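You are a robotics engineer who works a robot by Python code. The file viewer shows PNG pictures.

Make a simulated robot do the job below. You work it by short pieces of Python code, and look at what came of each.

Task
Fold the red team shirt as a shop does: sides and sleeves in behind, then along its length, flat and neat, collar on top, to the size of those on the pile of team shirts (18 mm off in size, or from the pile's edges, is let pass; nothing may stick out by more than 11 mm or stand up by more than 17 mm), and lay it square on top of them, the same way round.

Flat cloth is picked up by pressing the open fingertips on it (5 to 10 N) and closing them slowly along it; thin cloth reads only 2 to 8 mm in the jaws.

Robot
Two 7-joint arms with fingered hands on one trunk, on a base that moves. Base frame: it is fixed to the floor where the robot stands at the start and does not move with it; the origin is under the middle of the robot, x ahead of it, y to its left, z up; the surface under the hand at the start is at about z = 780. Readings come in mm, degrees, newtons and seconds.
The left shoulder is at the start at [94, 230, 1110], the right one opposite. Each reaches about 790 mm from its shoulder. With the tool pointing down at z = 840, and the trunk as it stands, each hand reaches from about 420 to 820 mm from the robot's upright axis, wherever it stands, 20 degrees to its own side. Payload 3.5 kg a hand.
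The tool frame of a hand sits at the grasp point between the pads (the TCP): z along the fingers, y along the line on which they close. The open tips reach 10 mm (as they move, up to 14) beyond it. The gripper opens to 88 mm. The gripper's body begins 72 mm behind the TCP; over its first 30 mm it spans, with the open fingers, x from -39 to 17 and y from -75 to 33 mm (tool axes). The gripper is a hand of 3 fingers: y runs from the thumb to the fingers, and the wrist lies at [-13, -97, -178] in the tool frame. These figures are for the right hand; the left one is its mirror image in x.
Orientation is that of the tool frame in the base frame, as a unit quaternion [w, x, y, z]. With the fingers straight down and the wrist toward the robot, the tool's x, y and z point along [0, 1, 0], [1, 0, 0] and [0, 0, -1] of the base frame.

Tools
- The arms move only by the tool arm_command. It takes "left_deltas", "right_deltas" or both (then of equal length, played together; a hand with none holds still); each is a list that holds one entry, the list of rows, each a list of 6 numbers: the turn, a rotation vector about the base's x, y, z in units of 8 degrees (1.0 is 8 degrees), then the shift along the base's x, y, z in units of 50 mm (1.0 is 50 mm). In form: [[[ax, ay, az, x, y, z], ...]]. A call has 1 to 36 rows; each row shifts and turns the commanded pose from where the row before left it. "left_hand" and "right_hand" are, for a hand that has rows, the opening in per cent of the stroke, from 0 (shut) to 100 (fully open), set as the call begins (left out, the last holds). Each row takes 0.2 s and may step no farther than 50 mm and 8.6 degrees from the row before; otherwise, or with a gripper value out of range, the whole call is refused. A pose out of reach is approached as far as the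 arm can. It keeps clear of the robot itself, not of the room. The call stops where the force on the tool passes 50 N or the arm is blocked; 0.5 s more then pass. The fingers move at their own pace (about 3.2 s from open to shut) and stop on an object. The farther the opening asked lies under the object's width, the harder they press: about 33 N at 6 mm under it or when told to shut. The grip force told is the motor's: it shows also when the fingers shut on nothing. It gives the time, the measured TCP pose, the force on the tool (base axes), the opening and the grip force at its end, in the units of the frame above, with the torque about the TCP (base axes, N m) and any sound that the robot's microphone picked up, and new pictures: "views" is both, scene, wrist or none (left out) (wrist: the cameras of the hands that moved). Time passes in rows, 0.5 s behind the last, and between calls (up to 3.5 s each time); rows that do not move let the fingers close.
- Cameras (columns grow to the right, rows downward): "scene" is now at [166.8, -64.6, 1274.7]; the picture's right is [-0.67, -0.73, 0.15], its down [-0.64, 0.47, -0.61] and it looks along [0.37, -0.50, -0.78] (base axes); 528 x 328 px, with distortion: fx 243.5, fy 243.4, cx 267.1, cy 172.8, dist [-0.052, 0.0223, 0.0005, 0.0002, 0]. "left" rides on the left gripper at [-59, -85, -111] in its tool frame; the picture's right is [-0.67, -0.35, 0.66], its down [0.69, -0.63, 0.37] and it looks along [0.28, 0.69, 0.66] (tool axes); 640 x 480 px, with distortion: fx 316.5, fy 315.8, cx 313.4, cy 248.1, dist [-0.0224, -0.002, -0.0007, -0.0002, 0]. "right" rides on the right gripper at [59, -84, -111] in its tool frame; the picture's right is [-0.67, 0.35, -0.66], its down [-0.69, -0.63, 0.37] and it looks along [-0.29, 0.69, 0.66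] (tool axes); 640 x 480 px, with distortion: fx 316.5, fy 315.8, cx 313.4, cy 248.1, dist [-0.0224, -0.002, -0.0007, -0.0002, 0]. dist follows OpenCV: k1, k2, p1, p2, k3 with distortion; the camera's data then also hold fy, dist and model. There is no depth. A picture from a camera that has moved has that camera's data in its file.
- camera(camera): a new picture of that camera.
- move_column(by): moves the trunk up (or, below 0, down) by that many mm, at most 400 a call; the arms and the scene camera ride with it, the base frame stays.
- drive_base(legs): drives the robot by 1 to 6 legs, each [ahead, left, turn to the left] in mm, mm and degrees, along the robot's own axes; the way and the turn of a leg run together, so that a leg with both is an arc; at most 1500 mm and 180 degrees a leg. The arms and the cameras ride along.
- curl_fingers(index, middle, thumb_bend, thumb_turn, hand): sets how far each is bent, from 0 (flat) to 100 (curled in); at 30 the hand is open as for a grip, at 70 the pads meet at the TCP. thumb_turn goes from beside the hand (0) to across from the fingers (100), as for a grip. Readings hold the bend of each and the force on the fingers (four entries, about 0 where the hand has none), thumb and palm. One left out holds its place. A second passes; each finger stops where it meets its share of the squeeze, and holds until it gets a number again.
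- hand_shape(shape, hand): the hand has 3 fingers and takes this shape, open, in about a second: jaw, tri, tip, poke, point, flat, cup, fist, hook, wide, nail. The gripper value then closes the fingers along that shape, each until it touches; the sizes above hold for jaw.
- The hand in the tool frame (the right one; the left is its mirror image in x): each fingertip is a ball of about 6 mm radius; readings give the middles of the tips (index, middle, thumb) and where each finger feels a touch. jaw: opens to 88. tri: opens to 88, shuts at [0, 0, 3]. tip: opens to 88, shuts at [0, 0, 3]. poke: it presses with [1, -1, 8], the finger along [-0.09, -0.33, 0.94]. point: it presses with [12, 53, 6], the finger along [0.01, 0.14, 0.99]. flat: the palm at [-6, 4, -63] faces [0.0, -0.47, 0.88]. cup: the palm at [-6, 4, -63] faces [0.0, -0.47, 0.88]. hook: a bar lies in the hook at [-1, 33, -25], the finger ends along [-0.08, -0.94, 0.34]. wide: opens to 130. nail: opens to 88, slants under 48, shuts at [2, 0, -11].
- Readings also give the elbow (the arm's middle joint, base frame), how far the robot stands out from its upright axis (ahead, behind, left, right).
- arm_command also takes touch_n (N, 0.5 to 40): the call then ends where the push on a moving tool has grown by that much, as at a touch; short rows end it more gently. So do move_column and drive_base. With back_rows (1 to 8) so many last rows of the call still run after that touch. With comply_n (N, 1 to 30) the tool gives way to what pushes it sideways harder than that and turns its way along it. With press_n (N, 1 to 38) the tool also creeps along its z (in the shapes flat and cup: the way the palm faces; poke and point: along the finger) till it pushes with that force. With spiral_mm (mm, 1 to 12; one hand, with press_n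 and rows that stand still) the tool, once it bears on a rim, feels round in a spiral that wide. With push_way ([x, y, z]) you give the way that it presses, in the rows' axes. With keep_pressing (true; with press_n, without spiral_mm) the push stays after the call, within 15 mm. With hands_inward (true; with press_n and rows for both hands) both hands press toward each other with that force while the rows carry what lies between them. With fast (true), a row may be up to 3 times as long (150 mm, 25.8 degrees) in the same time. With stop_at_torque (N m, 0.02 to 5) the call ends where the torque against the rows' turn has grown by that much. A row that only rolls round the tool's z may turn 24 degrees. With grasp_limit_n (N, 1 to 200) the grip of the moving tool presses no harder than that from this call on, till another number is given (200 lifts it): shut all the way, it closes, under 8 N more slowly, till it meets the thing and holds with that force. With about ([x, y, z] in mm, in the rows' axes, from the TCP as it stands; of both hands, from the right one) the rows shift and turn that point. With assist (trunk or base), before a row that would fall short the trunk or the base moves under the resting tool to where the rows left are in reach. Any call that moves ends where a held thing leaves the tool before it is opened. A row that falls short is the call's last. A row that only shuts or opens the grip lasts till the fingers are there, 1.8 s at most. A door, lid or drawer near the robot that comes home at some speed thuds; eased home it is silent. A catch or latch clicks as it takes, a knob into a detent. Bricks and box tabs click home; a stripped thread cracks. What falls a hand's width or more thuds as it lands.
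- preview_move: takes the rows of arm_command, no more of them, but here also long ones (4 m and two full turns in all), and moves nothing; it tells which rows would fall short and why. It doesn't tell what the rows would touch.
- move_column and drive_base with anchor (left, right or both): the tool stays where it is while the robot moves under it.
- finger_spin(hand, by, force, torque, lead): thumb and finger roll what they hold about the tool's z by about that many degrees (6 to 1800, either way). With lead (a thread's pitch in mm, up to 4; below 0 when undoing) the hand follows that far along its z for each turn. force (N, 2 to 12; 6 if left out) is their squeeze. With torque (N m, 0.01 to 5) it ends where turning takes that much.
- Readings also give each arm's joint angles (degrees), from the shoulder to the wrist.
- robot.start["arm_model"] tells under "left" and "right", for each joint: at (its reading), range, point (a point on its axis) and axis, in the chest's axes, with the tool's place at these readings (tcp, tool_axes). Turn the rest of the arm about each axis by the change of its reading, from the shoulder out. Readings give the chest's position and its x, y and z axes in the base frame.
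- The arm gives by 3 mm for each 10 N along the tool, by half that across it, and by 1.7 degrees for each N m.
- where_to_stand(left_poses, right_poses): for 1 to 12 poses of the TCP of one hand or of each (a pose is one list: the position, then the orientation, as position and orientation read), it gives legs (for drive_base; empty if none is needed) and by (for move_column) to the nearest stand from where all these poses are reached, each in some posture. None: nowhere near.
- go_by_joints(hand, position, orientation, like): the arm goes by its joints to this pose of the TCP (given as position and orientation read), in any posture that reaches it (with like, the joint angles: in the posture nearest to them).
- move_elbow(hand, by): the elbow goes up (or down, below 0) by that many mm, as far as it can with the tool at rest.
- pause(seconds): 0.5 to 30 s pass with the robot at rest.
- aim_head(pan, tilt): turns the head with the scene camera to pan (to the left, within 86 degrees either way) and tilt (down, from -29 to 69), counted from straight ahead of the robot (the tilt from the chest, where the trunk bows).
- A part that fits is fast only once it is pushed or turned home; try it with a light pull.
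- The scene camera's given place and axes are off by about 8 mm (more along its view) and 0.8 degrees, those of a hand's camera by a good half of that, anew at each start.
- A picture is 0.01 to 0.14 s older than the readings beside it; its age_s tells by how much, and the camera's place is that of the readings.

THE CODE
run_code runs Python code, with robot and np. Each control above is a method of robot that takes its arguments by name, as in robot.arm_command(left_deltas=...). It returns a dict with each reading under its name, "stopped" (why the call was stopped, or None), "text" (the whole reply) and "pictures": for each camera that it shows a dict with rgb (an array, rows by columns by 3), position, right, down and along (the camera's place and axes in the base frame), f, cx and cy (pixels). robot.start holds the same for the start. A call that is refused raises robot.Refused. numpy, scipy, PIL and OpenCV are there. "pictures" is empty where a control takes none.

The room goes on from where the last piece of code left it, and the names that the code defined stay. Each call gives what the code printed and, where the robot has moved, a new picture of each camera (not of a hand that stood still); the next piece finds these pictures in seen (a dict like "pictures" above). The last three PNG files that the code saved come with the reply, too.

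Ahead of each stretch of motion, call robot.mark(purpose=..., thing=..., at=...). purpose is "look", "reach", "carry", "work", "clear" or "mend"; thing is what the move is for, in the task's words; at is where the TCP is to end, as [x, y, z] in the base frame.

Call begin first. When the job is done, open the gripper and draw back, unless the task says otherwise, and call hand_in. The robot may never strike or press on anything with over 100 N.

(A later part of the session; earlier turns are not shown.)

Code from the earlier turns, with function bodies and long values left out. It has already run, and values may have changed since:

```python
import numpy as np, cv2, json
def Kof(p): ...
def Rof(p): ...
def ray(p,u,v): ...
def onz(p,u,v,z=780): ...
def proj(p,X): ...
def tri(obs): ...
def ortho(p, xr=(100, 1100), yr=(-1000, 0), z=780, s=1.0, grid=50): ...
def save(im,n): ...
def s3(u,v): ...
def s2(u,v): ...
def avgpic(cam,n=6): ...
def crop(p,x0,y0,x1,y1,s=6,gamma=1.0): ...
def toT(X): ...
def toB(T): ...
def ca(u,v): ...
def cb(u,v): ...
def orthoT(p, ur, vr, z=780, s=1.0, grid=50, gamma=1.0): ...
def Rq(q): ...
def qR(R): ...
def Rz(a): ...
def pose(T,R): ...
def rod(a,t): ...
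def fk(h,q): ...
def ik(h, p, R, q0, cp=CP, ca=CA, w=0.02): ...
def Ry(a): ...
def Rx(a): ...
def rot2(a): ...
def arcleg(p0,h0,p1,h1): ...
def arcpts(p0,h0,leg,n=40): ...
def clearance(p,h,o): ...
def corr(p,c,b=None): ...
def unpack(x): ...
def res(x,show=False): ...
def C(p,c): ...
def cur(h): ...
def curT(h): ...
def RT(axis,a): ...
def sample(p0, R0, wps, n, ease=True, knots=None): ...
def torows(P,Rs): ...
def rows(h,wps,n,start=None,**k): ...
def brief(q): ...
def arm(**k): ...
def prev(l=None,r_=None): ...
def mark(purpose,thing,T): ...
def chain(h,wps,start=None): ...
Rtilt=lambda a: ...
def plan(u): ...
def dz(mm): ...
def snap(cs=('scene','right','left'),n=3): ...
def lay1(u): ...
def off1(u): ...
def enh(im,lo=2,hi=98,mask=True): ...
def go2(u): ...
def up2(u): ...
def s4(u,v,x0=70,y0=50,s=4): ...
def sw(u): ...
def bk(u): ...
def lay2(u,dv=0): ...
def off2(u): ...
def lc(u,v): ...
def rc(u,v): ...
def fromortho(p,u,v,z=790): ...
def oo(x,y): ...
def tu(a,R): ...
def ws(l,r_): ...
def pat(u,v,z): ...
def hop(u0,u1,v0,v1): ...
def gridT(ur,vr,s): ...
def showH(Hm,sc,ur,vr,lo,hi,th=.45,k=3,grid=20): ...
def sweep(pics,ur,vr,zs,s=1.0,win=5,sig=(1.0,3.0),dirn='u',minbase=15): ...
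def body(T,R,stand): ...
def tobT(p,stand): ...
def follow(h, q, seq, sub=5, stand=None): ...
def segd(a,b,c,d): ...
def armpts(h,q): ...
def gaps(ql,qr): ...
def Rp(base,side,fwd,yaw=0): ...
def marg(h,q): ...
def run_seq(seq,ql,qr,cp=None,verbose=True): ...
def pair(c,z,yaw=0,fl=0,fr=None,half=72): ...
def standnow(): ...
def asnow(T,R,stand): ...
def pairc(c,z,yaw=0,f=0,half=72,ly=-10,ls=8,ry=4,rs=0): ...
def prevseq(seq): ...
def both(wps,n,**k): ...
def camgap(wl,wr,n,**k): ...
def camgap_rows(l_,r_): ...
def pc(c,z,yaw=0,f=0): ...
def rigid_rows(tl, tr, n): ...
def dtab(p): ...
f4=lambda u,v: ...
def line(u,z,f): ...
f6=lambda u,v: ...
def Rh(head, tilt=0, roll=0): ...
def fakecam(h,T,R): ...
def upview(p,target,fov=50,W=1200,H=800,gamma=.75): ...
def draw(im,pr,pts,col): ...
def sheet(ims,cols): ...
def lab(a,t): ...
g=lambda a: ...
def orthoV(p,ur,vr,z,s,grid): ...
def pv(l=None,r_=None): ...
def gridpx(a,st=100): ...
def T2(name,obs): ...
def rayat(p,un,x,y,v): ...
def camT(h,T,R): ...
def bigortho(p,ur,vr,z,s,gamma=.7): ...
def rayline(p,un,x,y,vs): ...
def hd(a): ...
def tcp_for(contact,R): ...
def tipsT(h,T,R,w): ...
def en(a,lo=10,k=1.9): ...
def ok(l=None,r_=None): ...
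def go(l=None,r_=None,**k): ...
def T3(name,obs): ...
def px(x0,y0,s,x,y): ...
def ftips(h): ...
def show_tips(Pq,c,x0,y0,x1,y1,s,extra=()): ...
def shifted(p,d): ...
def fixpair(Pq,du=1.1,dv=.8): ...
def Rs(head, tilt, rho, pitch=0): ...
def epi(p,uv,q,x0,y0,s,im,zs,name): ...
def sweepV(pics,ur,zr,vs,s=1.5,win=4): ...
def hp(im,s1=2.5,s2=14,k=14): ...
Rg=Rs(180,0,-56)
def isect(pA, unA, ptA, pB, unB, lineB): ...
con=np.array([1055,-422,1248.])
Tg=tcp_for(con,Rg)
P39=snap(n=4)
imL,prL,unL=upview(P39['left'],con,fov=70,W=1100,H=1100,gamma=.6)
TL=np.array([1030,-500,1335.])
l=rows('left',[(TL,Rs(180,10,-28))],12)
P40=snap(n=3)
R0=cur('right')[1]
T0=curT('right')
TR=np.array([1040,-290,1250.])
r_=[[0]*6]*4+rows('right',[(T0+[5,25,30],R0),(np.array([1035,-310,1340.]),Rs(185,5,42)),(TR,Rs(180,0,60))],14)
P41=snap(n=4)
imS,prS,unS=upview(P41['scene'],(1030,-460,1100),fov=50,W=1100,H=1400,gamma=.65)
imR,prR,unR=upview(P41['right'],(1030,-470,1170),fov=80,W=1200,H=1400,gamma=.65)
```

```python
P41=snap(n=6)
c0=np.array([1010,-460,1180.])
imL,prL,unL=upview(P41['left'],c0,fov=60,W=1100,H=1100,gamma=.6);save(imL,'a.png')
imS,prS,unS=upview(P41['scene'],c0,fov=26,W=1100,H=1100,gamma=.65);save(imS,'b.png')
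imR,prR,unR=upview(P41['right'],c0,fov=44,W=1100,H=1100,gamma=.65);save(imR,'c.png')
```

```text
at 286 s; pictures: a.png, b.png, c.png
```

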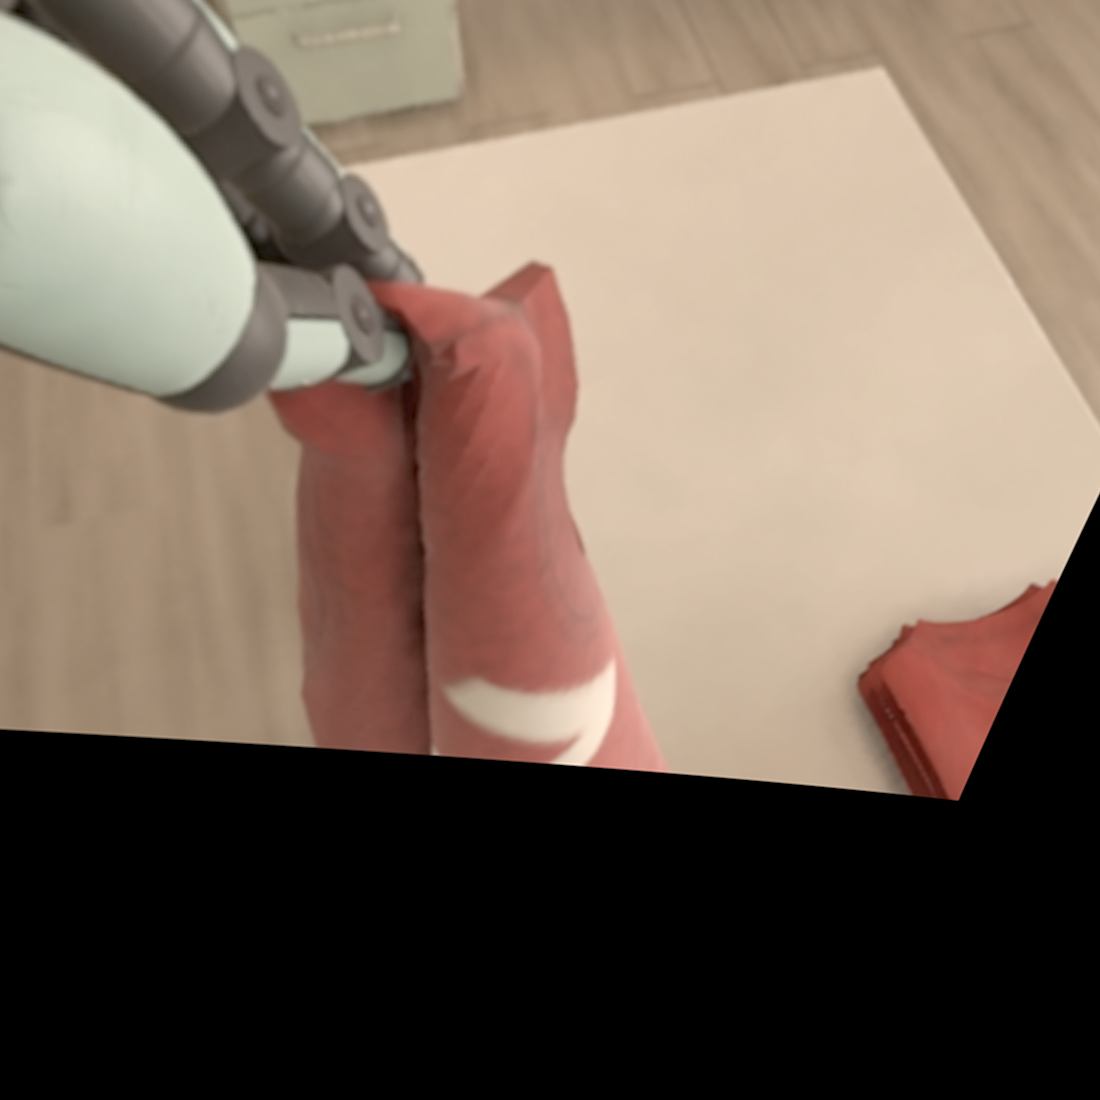

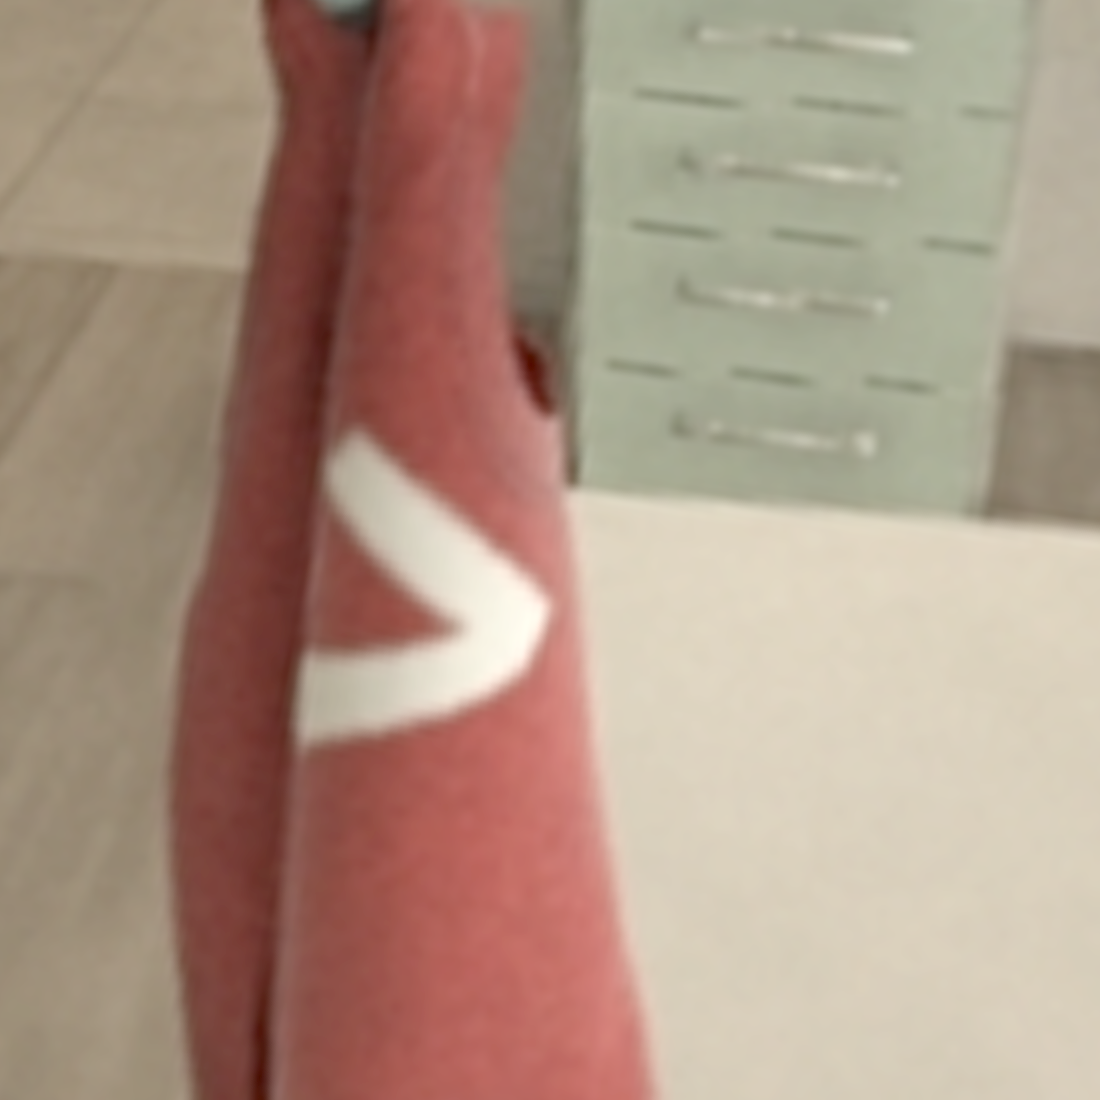

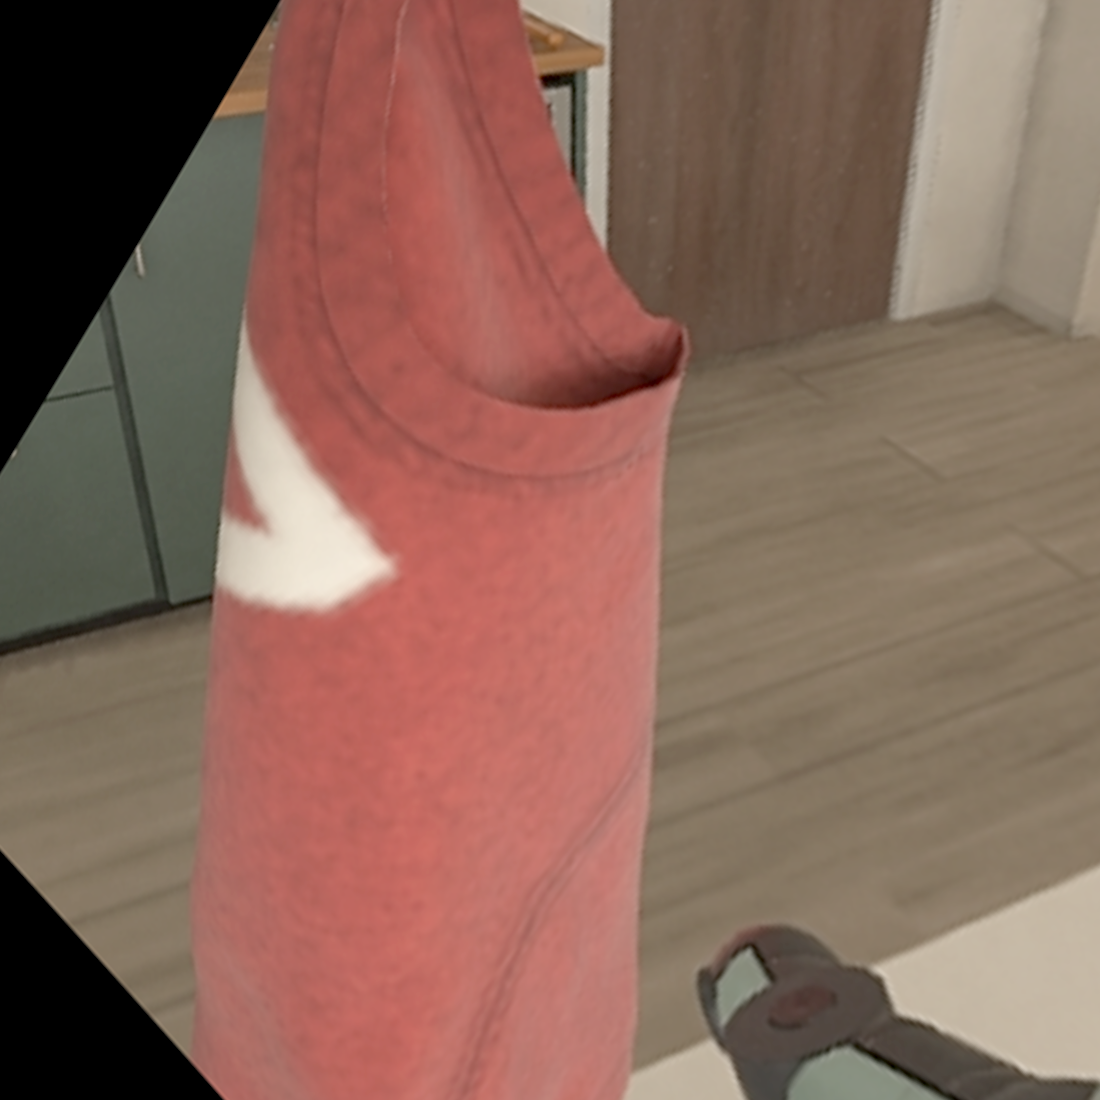

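```python
L,S_,R_=P41['left'],P41['scene'],P41['right']
T2('tip',[(R_,unR,678,322),(S_,unS,520,330)])
T2('7',[(R_,unR,397,568),(S_,unS,550,603),(L,unL,615,660)])
TL=np.array([1060,-440,1345.]);RLn=Rz(-80)@Rs(180,10,-22)
TR=np.array([1060,-300,1160.]);RRn=Rs(180,0,76)
l=rows('left',[(TL,RLn)],18)
r_=rows('right',[(TR,RRn)],18)
pv(l,r_);print(camgap_rows(l,r_))
```

```text
tip [ 971.  -473.2 1221.7] [2.2, 2.2]
7 [1052.1 -452.8 1192.7] [2.2, 2.0, 2.8]
    every row is in reach
[284. 289. 297. 305. 313. 322. 330. 338. 345. 353. 360. 367. 374. 380.
 386. 391. 394. 396.]
at 286 s; pictures: scene
```

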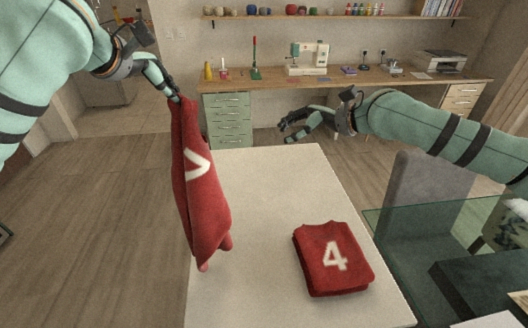

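```python
TR=np.array([1070,-305,1170.])
r_=rows('right',[(TR,RRn)],18)
mark('reach','far shoulder of the red team shirt',(1070,-395,1150))
q=go(l,r_)
P42=snap(n=6)
c0=np.array([1070,-390,1180.])
imL,prL,unL=upview(P42['left'],c0,fov=60,W=1100,H=1100,gamma=.6);save(imL,'a.png')
imS,prS,unS=upview(P42['scene'],c0,fov=28,W=1100,H=1100,gamma=.65);save(imS,'b.png')
imR,prR,unR=upview(P42['right'],c0,fov=64,W=1100,H=1100,gamma=.65);save(imR,'c.png')
```

```text
t 290.8 stopped None {"left joints allow a turn about the tool's z of": [10.0, -130.0], "right joints allow a turn about the tool's z of": [0.0, -110.0]}
left T [1059.5 -441.  1344.5] zT [ 0.33  0.23 -0.91] yT [-0.24  0.96  0.15] F_T [-0.4  2.  -0.5] w 0.0 g 33.1 ff [0.0, 0.0, 0.0, 0.1, 0.0, 0.0] q [  93.   22.  -19.   37.  140. -128.   17.]
right T [1069.9 -305.6 1170. ] zT [-0.   -0.97 -0.24] yT [-1. -0.  0.] F_T [ 0.6 -1.8  4. ] w 44.2 g 0.0 ff [0.0, 0.0, 0.0, 0.0, 0.1, 0.1] q [ 45.  60. -48. 103. 104. -15.  56.]
at 291 s; pictures: scene, right, left, a.png, b.png, c.png
```

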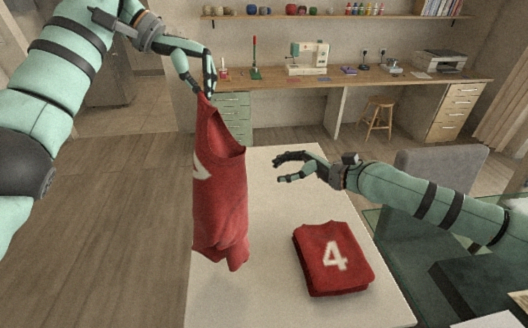

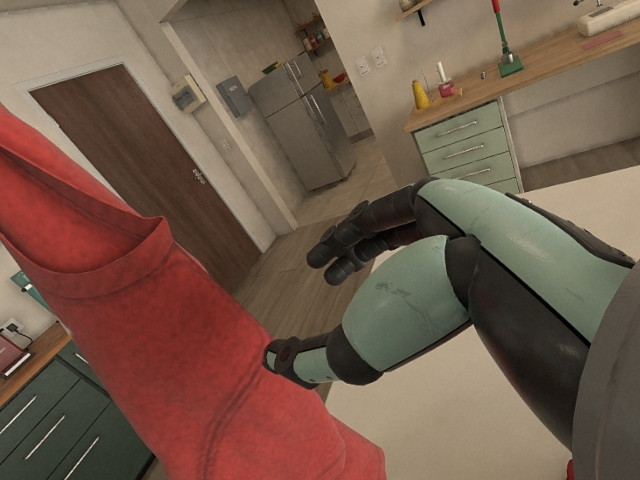

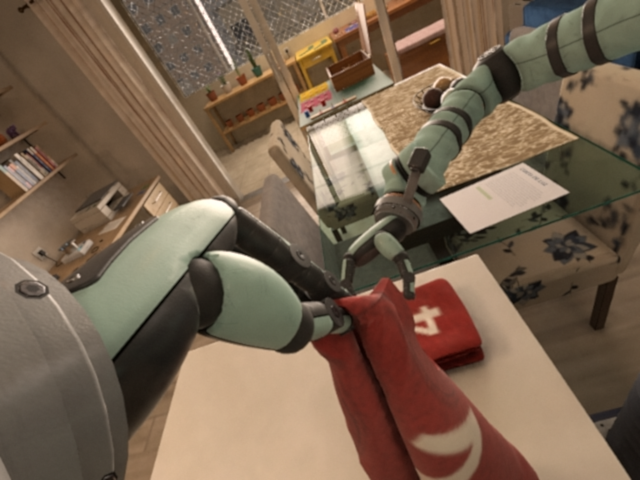

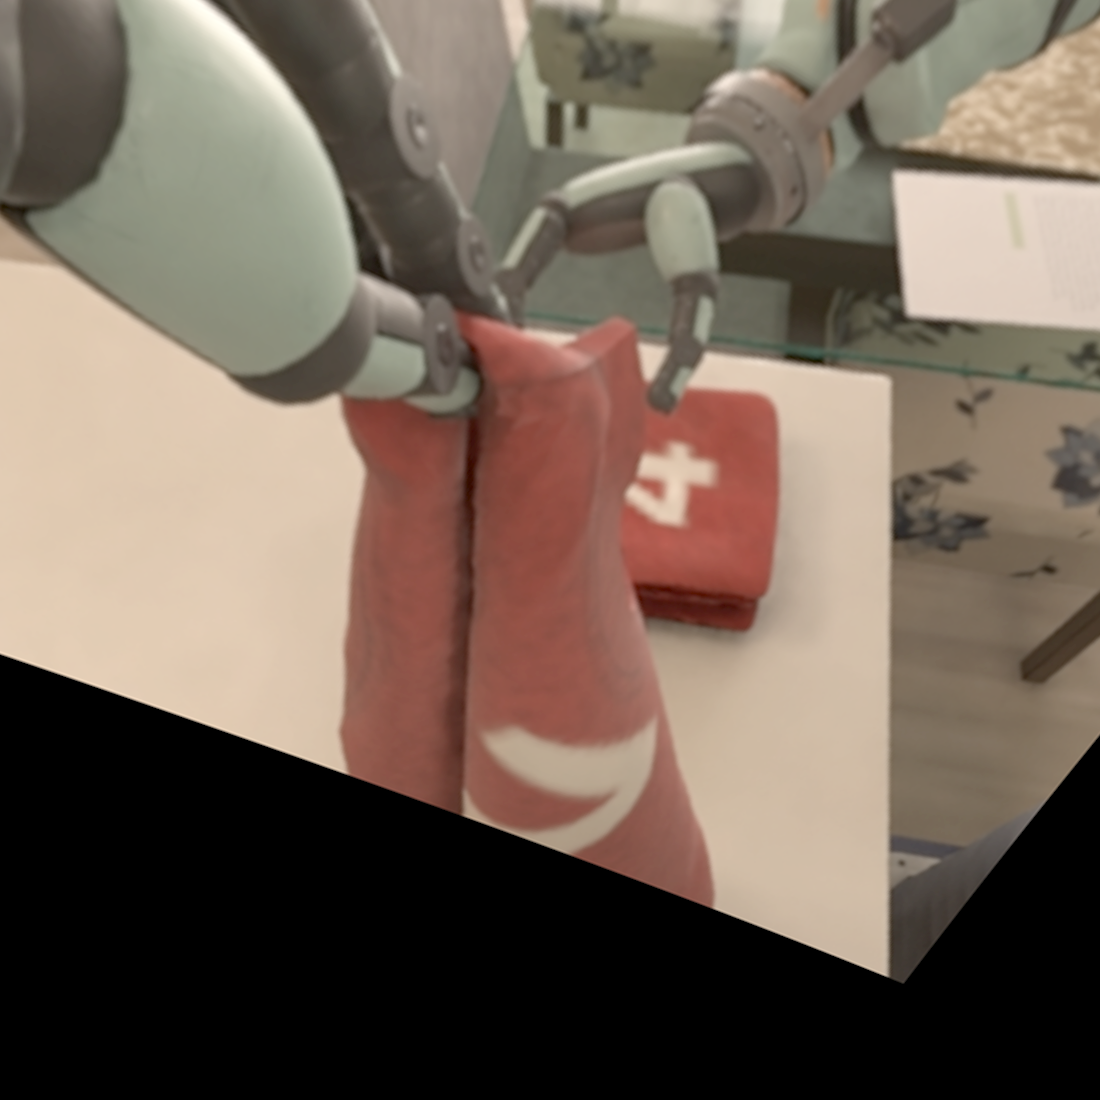

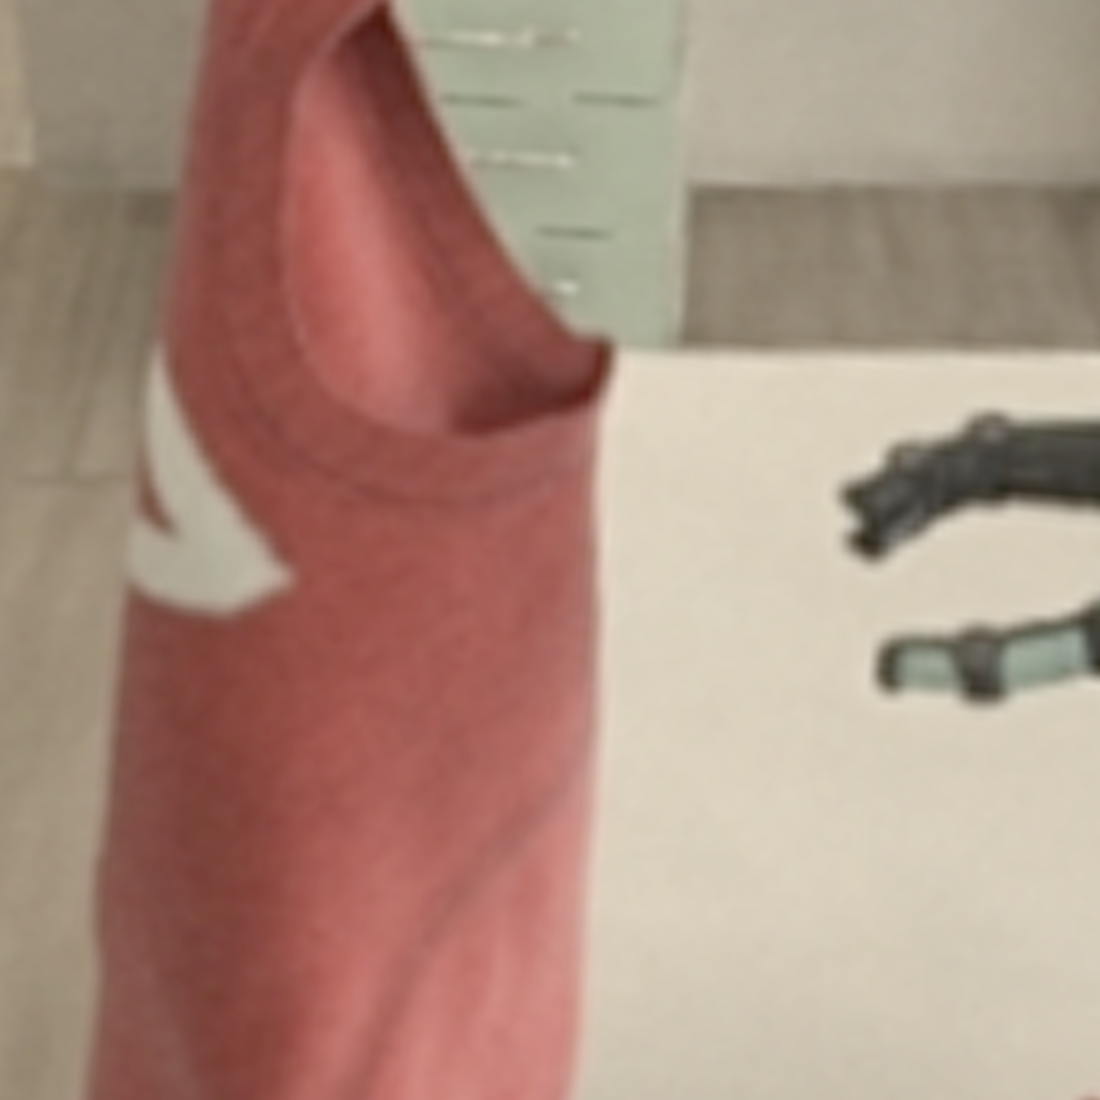

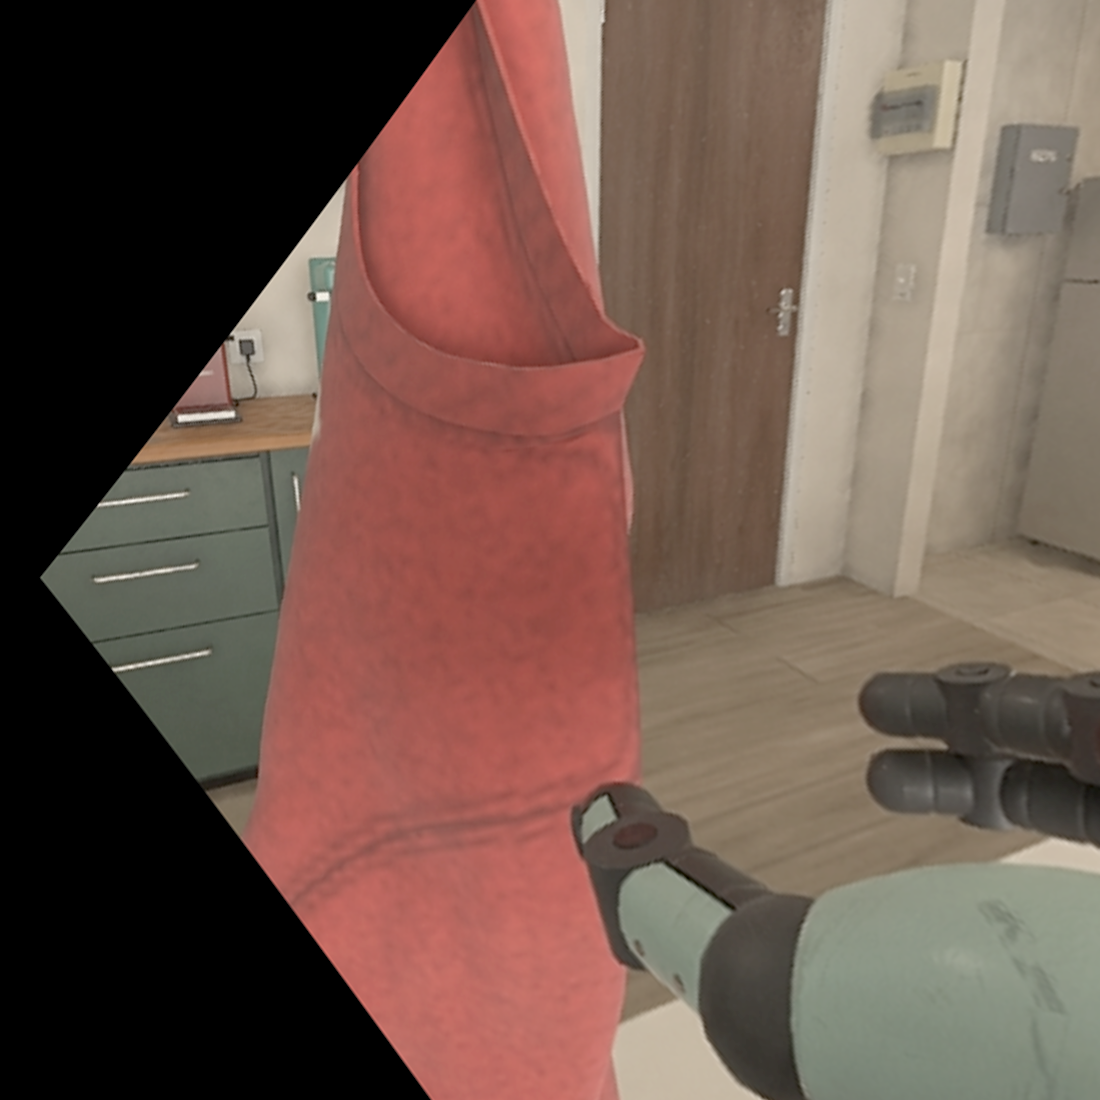

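```python
L,S_,R_=P42['left'],P42['scene'],P42['right']
T2('tip',[(R_,unR,642,343),(S_,unS,612,345)])
T2('collar seam',[(R_,unR,622,412),(S_,unS,597,450)])
for pt in [(622,412),(628,520),(635,620),(638,700),(638,780),(630,900)]:
    print(pt,isect(R_,unR,pt,S_,unS,[(598,450),(596,800)]))
print('arm seam')
for pt in [(570,808),(500,817),(430,830),(370,850),(310,890)]:
    print(pt,isect(R_,unR,pt,S_,unS,[(570,780),(420,935)]))
print('collar line')
for pt in [(600,425),(540,437),(480,430),(420,410)]:
    print(pt,isect(R_,unR,pt,S_,unS,[(560,480),(400,505)]))
```

```text
tip [1055.4 -375.5 1229. ] [0.2, 0.2]
collar seam [1061.9 -378.1 1210. ] [5.2, 5.2]
(622, 412) [1058.1 -378.6 1213.9]
(628, 520) [1055.9 -378.3 1188.8]
(635, 620) [1053.2 -378.  1163.3]
(638, 700) [1051.6 -377.7 1141.3]
(638, 780) [1050.8 -377.5 1117.8]
(630, 900) [1052.1 -377.2 1080.1]
arm seam
(570, 808) [1071.3 -376.2 1116.7]
(500, 817) [1084.1 -390.7 1108.7]
(430, 830) [1097.7 -407.9 1097.5]
(370, 850) [1109.9 -428.  1080.9]
(310, 890) [1123.3 -462.2 1045.1]
collar line
(600, 425) [1084.4 -342.2 1220.2]
(540, 437) [1080.7 -373.  1211.6]
(480, 430) [1082.9 -400.2 1208.1]
(420, 410) [1090.6 -420.  1210. ]
at 291 s; pictures: none, as the robot has not moved
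```

```python
def curve3(pA,unA,ptsA,pB,unB,ptsB):
    ptsB=np.array(ptsB,float);tt=np.linspace(0,len(ptsB)-1,400)
    B=np.stack([np.interp(tt,np.arange(len(ptsB)),ptsB[:,k]) for k in(0,1)],1)
    ub=[unB(*b) for b in B]
    for a in ptsA:
        ua=unA(*a);es=[];Xs=[]
        dA=ray(pA,*ua);n=np.cross(dA,pB['position']-pA['position']);n/=np.linalg.norm(n)
        es=np.array([ray(pB,*b)@n for b in ub])
        ii=np.where(es[:-1]*es[1:]<=0)[0]
        if len(ii)==0: ii=[np.argmin(abs(es))]
        print(a,[(toT(tri([(pA,*ua),(pB,*ub[i])])[0]).round().tolist(),B[i].round().tolist()) for i in ii])
print('front neckline')
curve3(R_,unR,[(640,348),(600,358),(540,366),(480,362),(430,345),(385,305),(360,240)],S_,unS,[(610,345),(610,375),(590,405),(540,422),(480,436),(400,428),(340,400),(300,340),(283,250),(285,150)])
print('back neckline')
curve3(R_,unR,[(635,337),(605,315),(575,265),(540,180)],S_,unS,[(608,343),(575,335),(520,270),(470,185),(420,80)])
print('armhole')
curve3(R_,unR,[(570,808),(500,817),(430,830),(370,850),(310,890)],S_,unS,[(595,735),(570,780),(500,850),(420,935),(375,1020),(340,1100)])
```

```text
front neckline
(640, 348) [([1056.0, -376.0, 1228.0], [610.0, 350.0]), ([1005.0, -456.0, 1216.0], [289.0, 282.0])]
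(600, 358) [([1065.0, -377.0, 1226.0], [608.0, 378.0]), ([1022.0, -453.0, 1215.0], [297.0, 322.0])]
(540, 366) [([1075.0, -385.0, 1224.0], [574.0, 410.0]), ([1046.0, -444.0, 1215.0], [324.0, 376.0])]
(480, 362) [([1082.0, -401.0, 1223.0], [499.0, 431.0]), ([1071.0, -429.0, 1219.0], [381.0, 419.0])]
(430, 345) [([1092.0, -406.0, 1228.0], [479.0, 436.0])]
(385, 305) [([1097.0, -422.0, 1235.0], [401.0, 428.0])]
(360, 240) [([1112.0, -385.0, 1250.0], [574.0, 410.0]), ([1098.0, -438.0, 1249.0], [324.0, 376.0])]
back neckline
(635, 337) [([1057.0, -377.0, 1230.0], [608.0, 343.0])]
(605, 315) [([1064.0, -377.0, 1235.0], [608.0, 343.0])]
(575, 265) [([1065.0, -389.0, 1244.0], [554.0, 311.0])]
(540, 180) [([1068.0, -399.0, 1261.0], [510.0, 253.0])]
armhole
(570, 808) [([1069.0, -380.0, 1113.0], [587.0, 749.0])]
(500, 817) [([1084.0, -391.0, 1109.0], [547.0, 803.0])]
(430, 830) [([1097.0, -408.0, 1097.0], [479.0, 873.0])]
(370, 850) [([1111.0, -425.0, 1083.0], [412.0, 949.0])]
(310, 890) [([1127.0, -437.0, 1066.0], [364.0, 1045.0])]
at 291 s; pictures: none, as the robot has not moved
```

```python
RL0=cur('left')[1];TL=curT('left')
con=np.array([1076,-386,1120.])
for dl,dr in((-15,35),(-10,40),(-20,30)):
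    RLn=Rz(dl)@RL0;RRn=Rz(dr)@Rs(180,0,78)
    TR=con-38*toT(RRn[:,2])
    l=rows('left',[(TL,RLn)],10);r_=rows('right',[(TR,RRn)],10)
    pv(l,r_);print(TR.round())
    pv(None,r_+rows('right',[(con,RRn)],4,start=(TR,RRn)))
```

```text
every row is in reach
[1055. -356. 1128.]
    every row is in reach
    every row is in reach
[1052. -358. 1128.]
    every row is in reach
    every row is in reach
[1057. -354. 1128.]
    every row is in reach
at 291 s; pictures: scene
```

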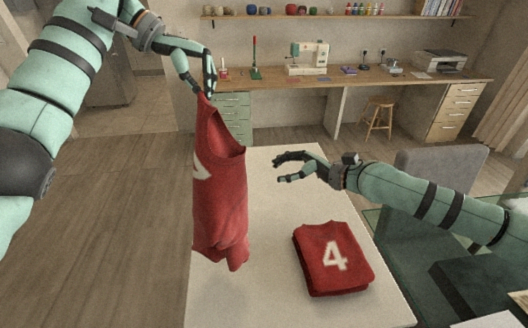

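```python
RLn=Rz(-20)@RL0;RRn=Rz(32)@Rs(180,0,78)
con=np.array([1080,-388,1120.])
TR=con-40*toT(RRn[:,2])
l=rows('left',[(TL,RLn)],10);r_=rows('right',[(TR,RRn)],10)
mark('reach','far shoulder of the red team shirt',con)
q=go(l,r_)
P43=snap(n=6)
c0=np.array([1080,-390,1150.])
imS,prS,unS=upview(P43['scene'],c0,fov=26,W=1100,H=1100,gamma=.65)
imR,prR,unR=upview(P43['right'],c0,fov=70,W=1100,H=1100,gamma=.65)
Tg=tcp_for(con,RRn)
for im,pr,n in((imS,prS,'b.png'),(imR,prR,'c.png')):
    a=im.copy()
    for t in tipsT('right',Tg,RRn,44): cv2.circle(a,pr(t),14,(0,255,0),2)
    cv2.circle(a,pr(con),6,(0,255,255),-1);save(a,n)
```

```text
t 293.9 stopped None {"left joints allow a turn about the tool's z of": [0.0, -130.0], "right joints allow a turn about the tool's z of": [100.0, -40.0]}
left T [1064.7 -443.3 1343.3] zT [ 0.37  0.17 -0.91] yT [-0.08  0.98  0.15] F_T [-0.9  1.7 -0.6] w 0.0 g 32.9 ff [0.0, 0.1, 0.0, 0.1, 0.0, 0.0] q [ 103.   17.  -10.   13.  139. -142.    8.]
right T [1059.7 -354.8 1128.6] zT [ 0.52 -0.83 -0.21] yT [-0.85 -0.53 -0.  ] F_T [ 1.4 -1.   3.4] w 44.2 g 0.0 ff [0.0, 0.0, 0.0, 0.1, 0.0, 0.0] q [ 50.  31. -31.  62. 145. -75.  24.]
at 294 s; pictures: scene, right, left, b.png, c.png
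```

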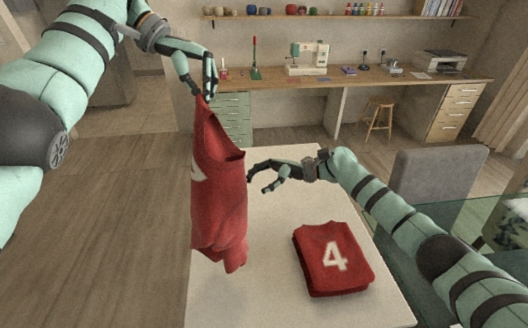

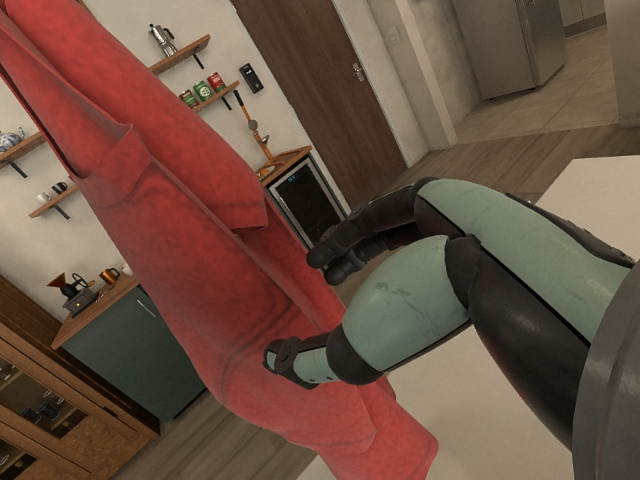

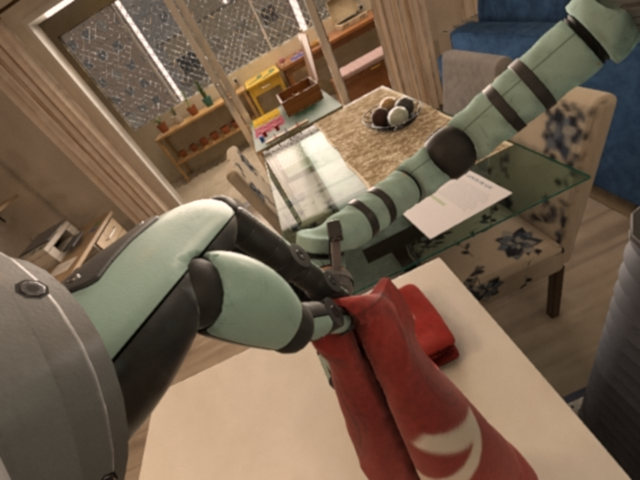

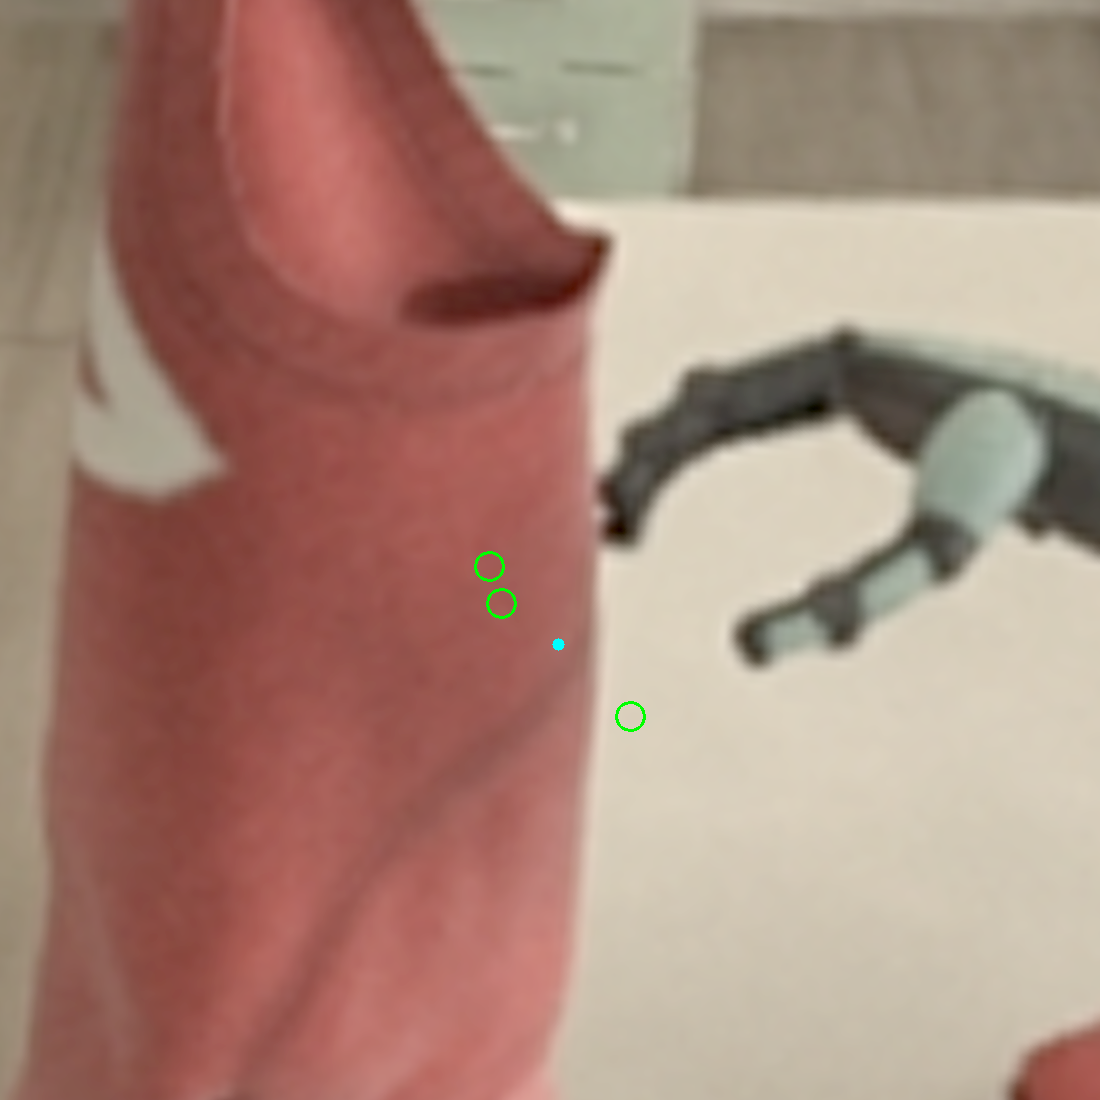

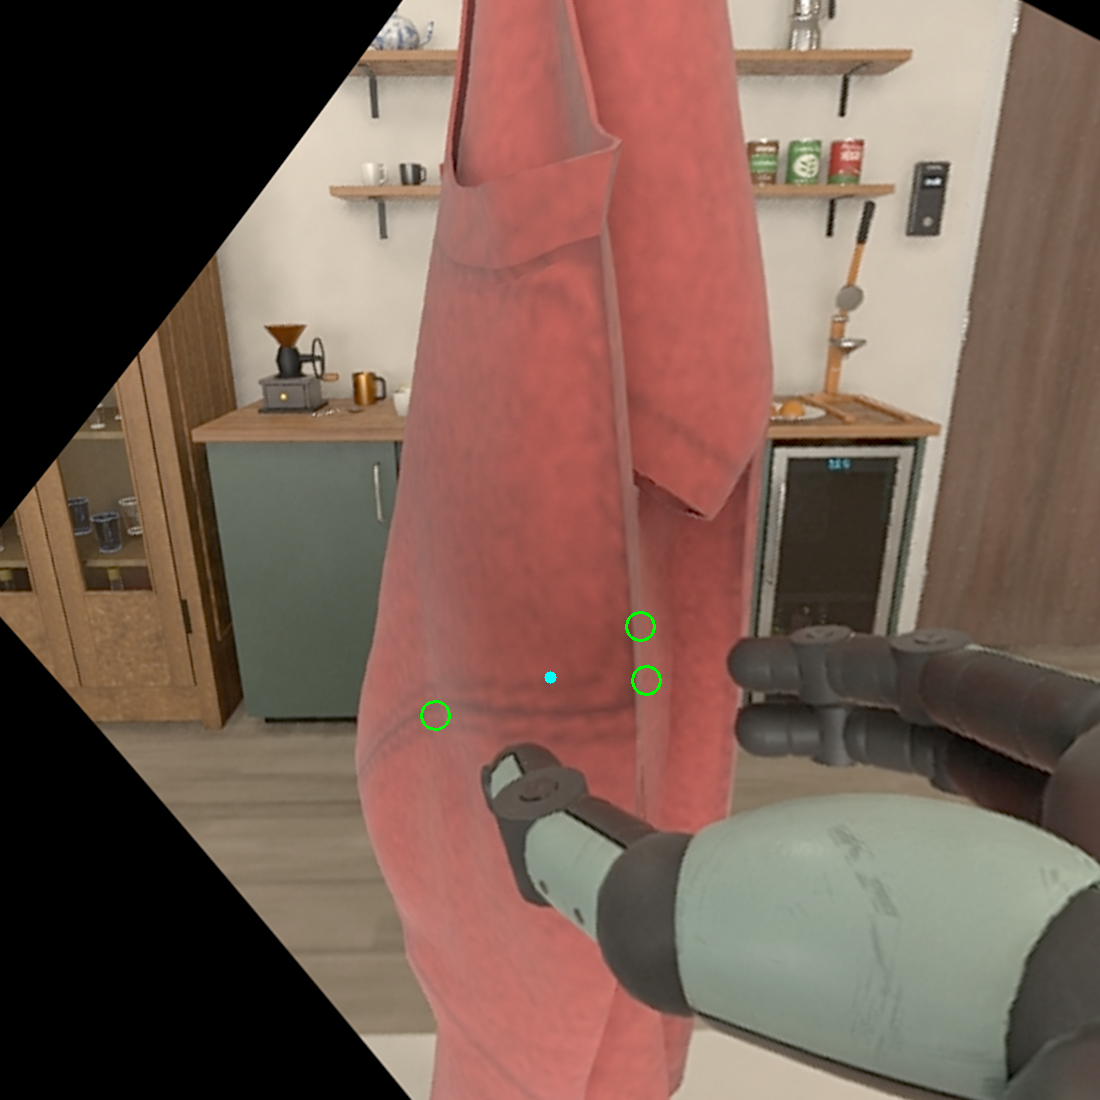

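```python
S_,R_=P43['scene'],P43['right'];print(toT(R_['position']).round())
T2('tip',[(R_,unR,620,142),(S_,unS,610,238)])
for pt in [(603,232),(615,400),(628,570),(636,705),(640,800)]:
    print(pt,isect(R_,unR,pt,S_,unS,[(590,350),(596,700)]), rayat(R_,unR,*pt,-381),rayat(R_,unR,*pt,-386))
curve3(R_,unR,[(600,710),(550,712),(490,708),(430,702),(390,735)],S_,unS,[(592,660),(570,685),(480,755),(390,835),(310,950),(240,1080)])
```

```text
[1084. -229. 1207.]
tip [1068.5 -377.2 1227.6] [0.2, 0.2]
(603, 232) [1070.6 -381.6 1213.7] [1070.7 -381.  1213.7] [1070.3 -386.  1213.9]
(615, 400) [1067.7 -380.8 1183.8] [1067.7 -381.  1183.7] [1067.2 -386.  1183. ]
(628, 570) [1064.2 -379.9 1149.1] [1064.  -381.  1148.7] [1063.4 -386.  1146.7]
(636, 705) [1061.5 -379.1 1117.8] [1061.2 -381.  1116.7] [1060.4 -386.  1113.7]
(640, 800) [1059.7 -378.5 1093.4] [1059.3 -381.  1091.5] [1058.5 -386.  1087.7]
(600, 710) [([1072.0, -381.0, 1112.0], [592.0, 660.0])]
(550, 712) [([1080.0, -380.0, 1116.0], [592.0, 660.0])]
(490, 708) [([1095.0, -401.0, 1105.0], [505.0, 735.0])]
(430, 702) [([1114.0, -428.0, 1091.0], [389.0, 836.0])]
(390, 735) [([1130.0, -447.0, 1067.0], [308.0, 955.0])]
at 294 s; pictures: none, as the robot has not moved
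```

```python
RRn=Rz(40)@Rs(180,0,78)
con=np.array([1073,-387,1119.])
Tg=tcp_for(con,RRn)
r_=rows('right',[(Tg-20*toT(RRn[:,2]),RRn),(Tg,RRn)],7)
q=go(None,r_)
q=arm(right_deltas=[[0]*6]*8,right_hand=0)
P44=snap(n=4)
imS,prS,unS=upview(P44['scene'],c0,fov=26,W=1100,H=1100,gamma=.65);save(imS,'b.png')
imR,prR,unR=upview(P44['right'],c0,fov=70,W=1100,H=1100,gamma=.65);save(imR,'c.png')
```

```text
t 296.2 stopped None {"right joints allow a turn about the tool's z of": [90.0, -30.0]}
left T [1064.7 -443.7 1343.1] zT [ 0.37  0.17 -0.91] yT [-0.08  0.98  0.15] F_T [-1.2  3.  -0.6] w 0.0 g 33.2 ff [0.1, 0.0, 0.0, 0.1, 0.1, 0.0] q [ 103.   16.   -4.   13.  134. -143.    8.]
right T [1070.6 -385.3 1119.1] zT [ 0.63 -0.75 -0.21] yT [-0.77 -0.64  0.  ] F_T [ 0.8 -1.2  3.4] w 44.2 g 0.1 ff [0.1, 0.1, 0.0, 0.1, 0.0, 0.0] q [ 52.  20. -22.  52. 141. -90.  27.]
t 300.2 stopped None {'left_mean force': [-0.37, 3.18, -0.78], 'right_mean force': [0.26, -1.54, 3.73], "right joints allow a turn about the tool's z of": [90.0, -30.0]}
left T [1064.8 -443.5 1343.1] zT [ 0.37  0.17 -0.91] yT [-0.08  0.98  0.15] F_T [-1.3  3.1 -0.9] w 0.0 g 32.7 ff [0.1, 0.1, 0.0, 0.0, 0.1, 0.0] q [ 103.   16.   -4.   13.  134. -143.    8.]
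right T [1070.6 -385.2 1119.2] zT [ 0.63 -0.75 -0.21] yT [-0.77 -0.64  0.  ] F_T [ 0.4 -1.6  4.1] w 0.0 g 33.1 ff [0.0, 0.0, 0.0, 0.0, 0.0, 0.1] q [ 52.  20. -22.  52. 141. -90.  27.]
at 301 s; pictures: scene, right, b.png, c.png
```

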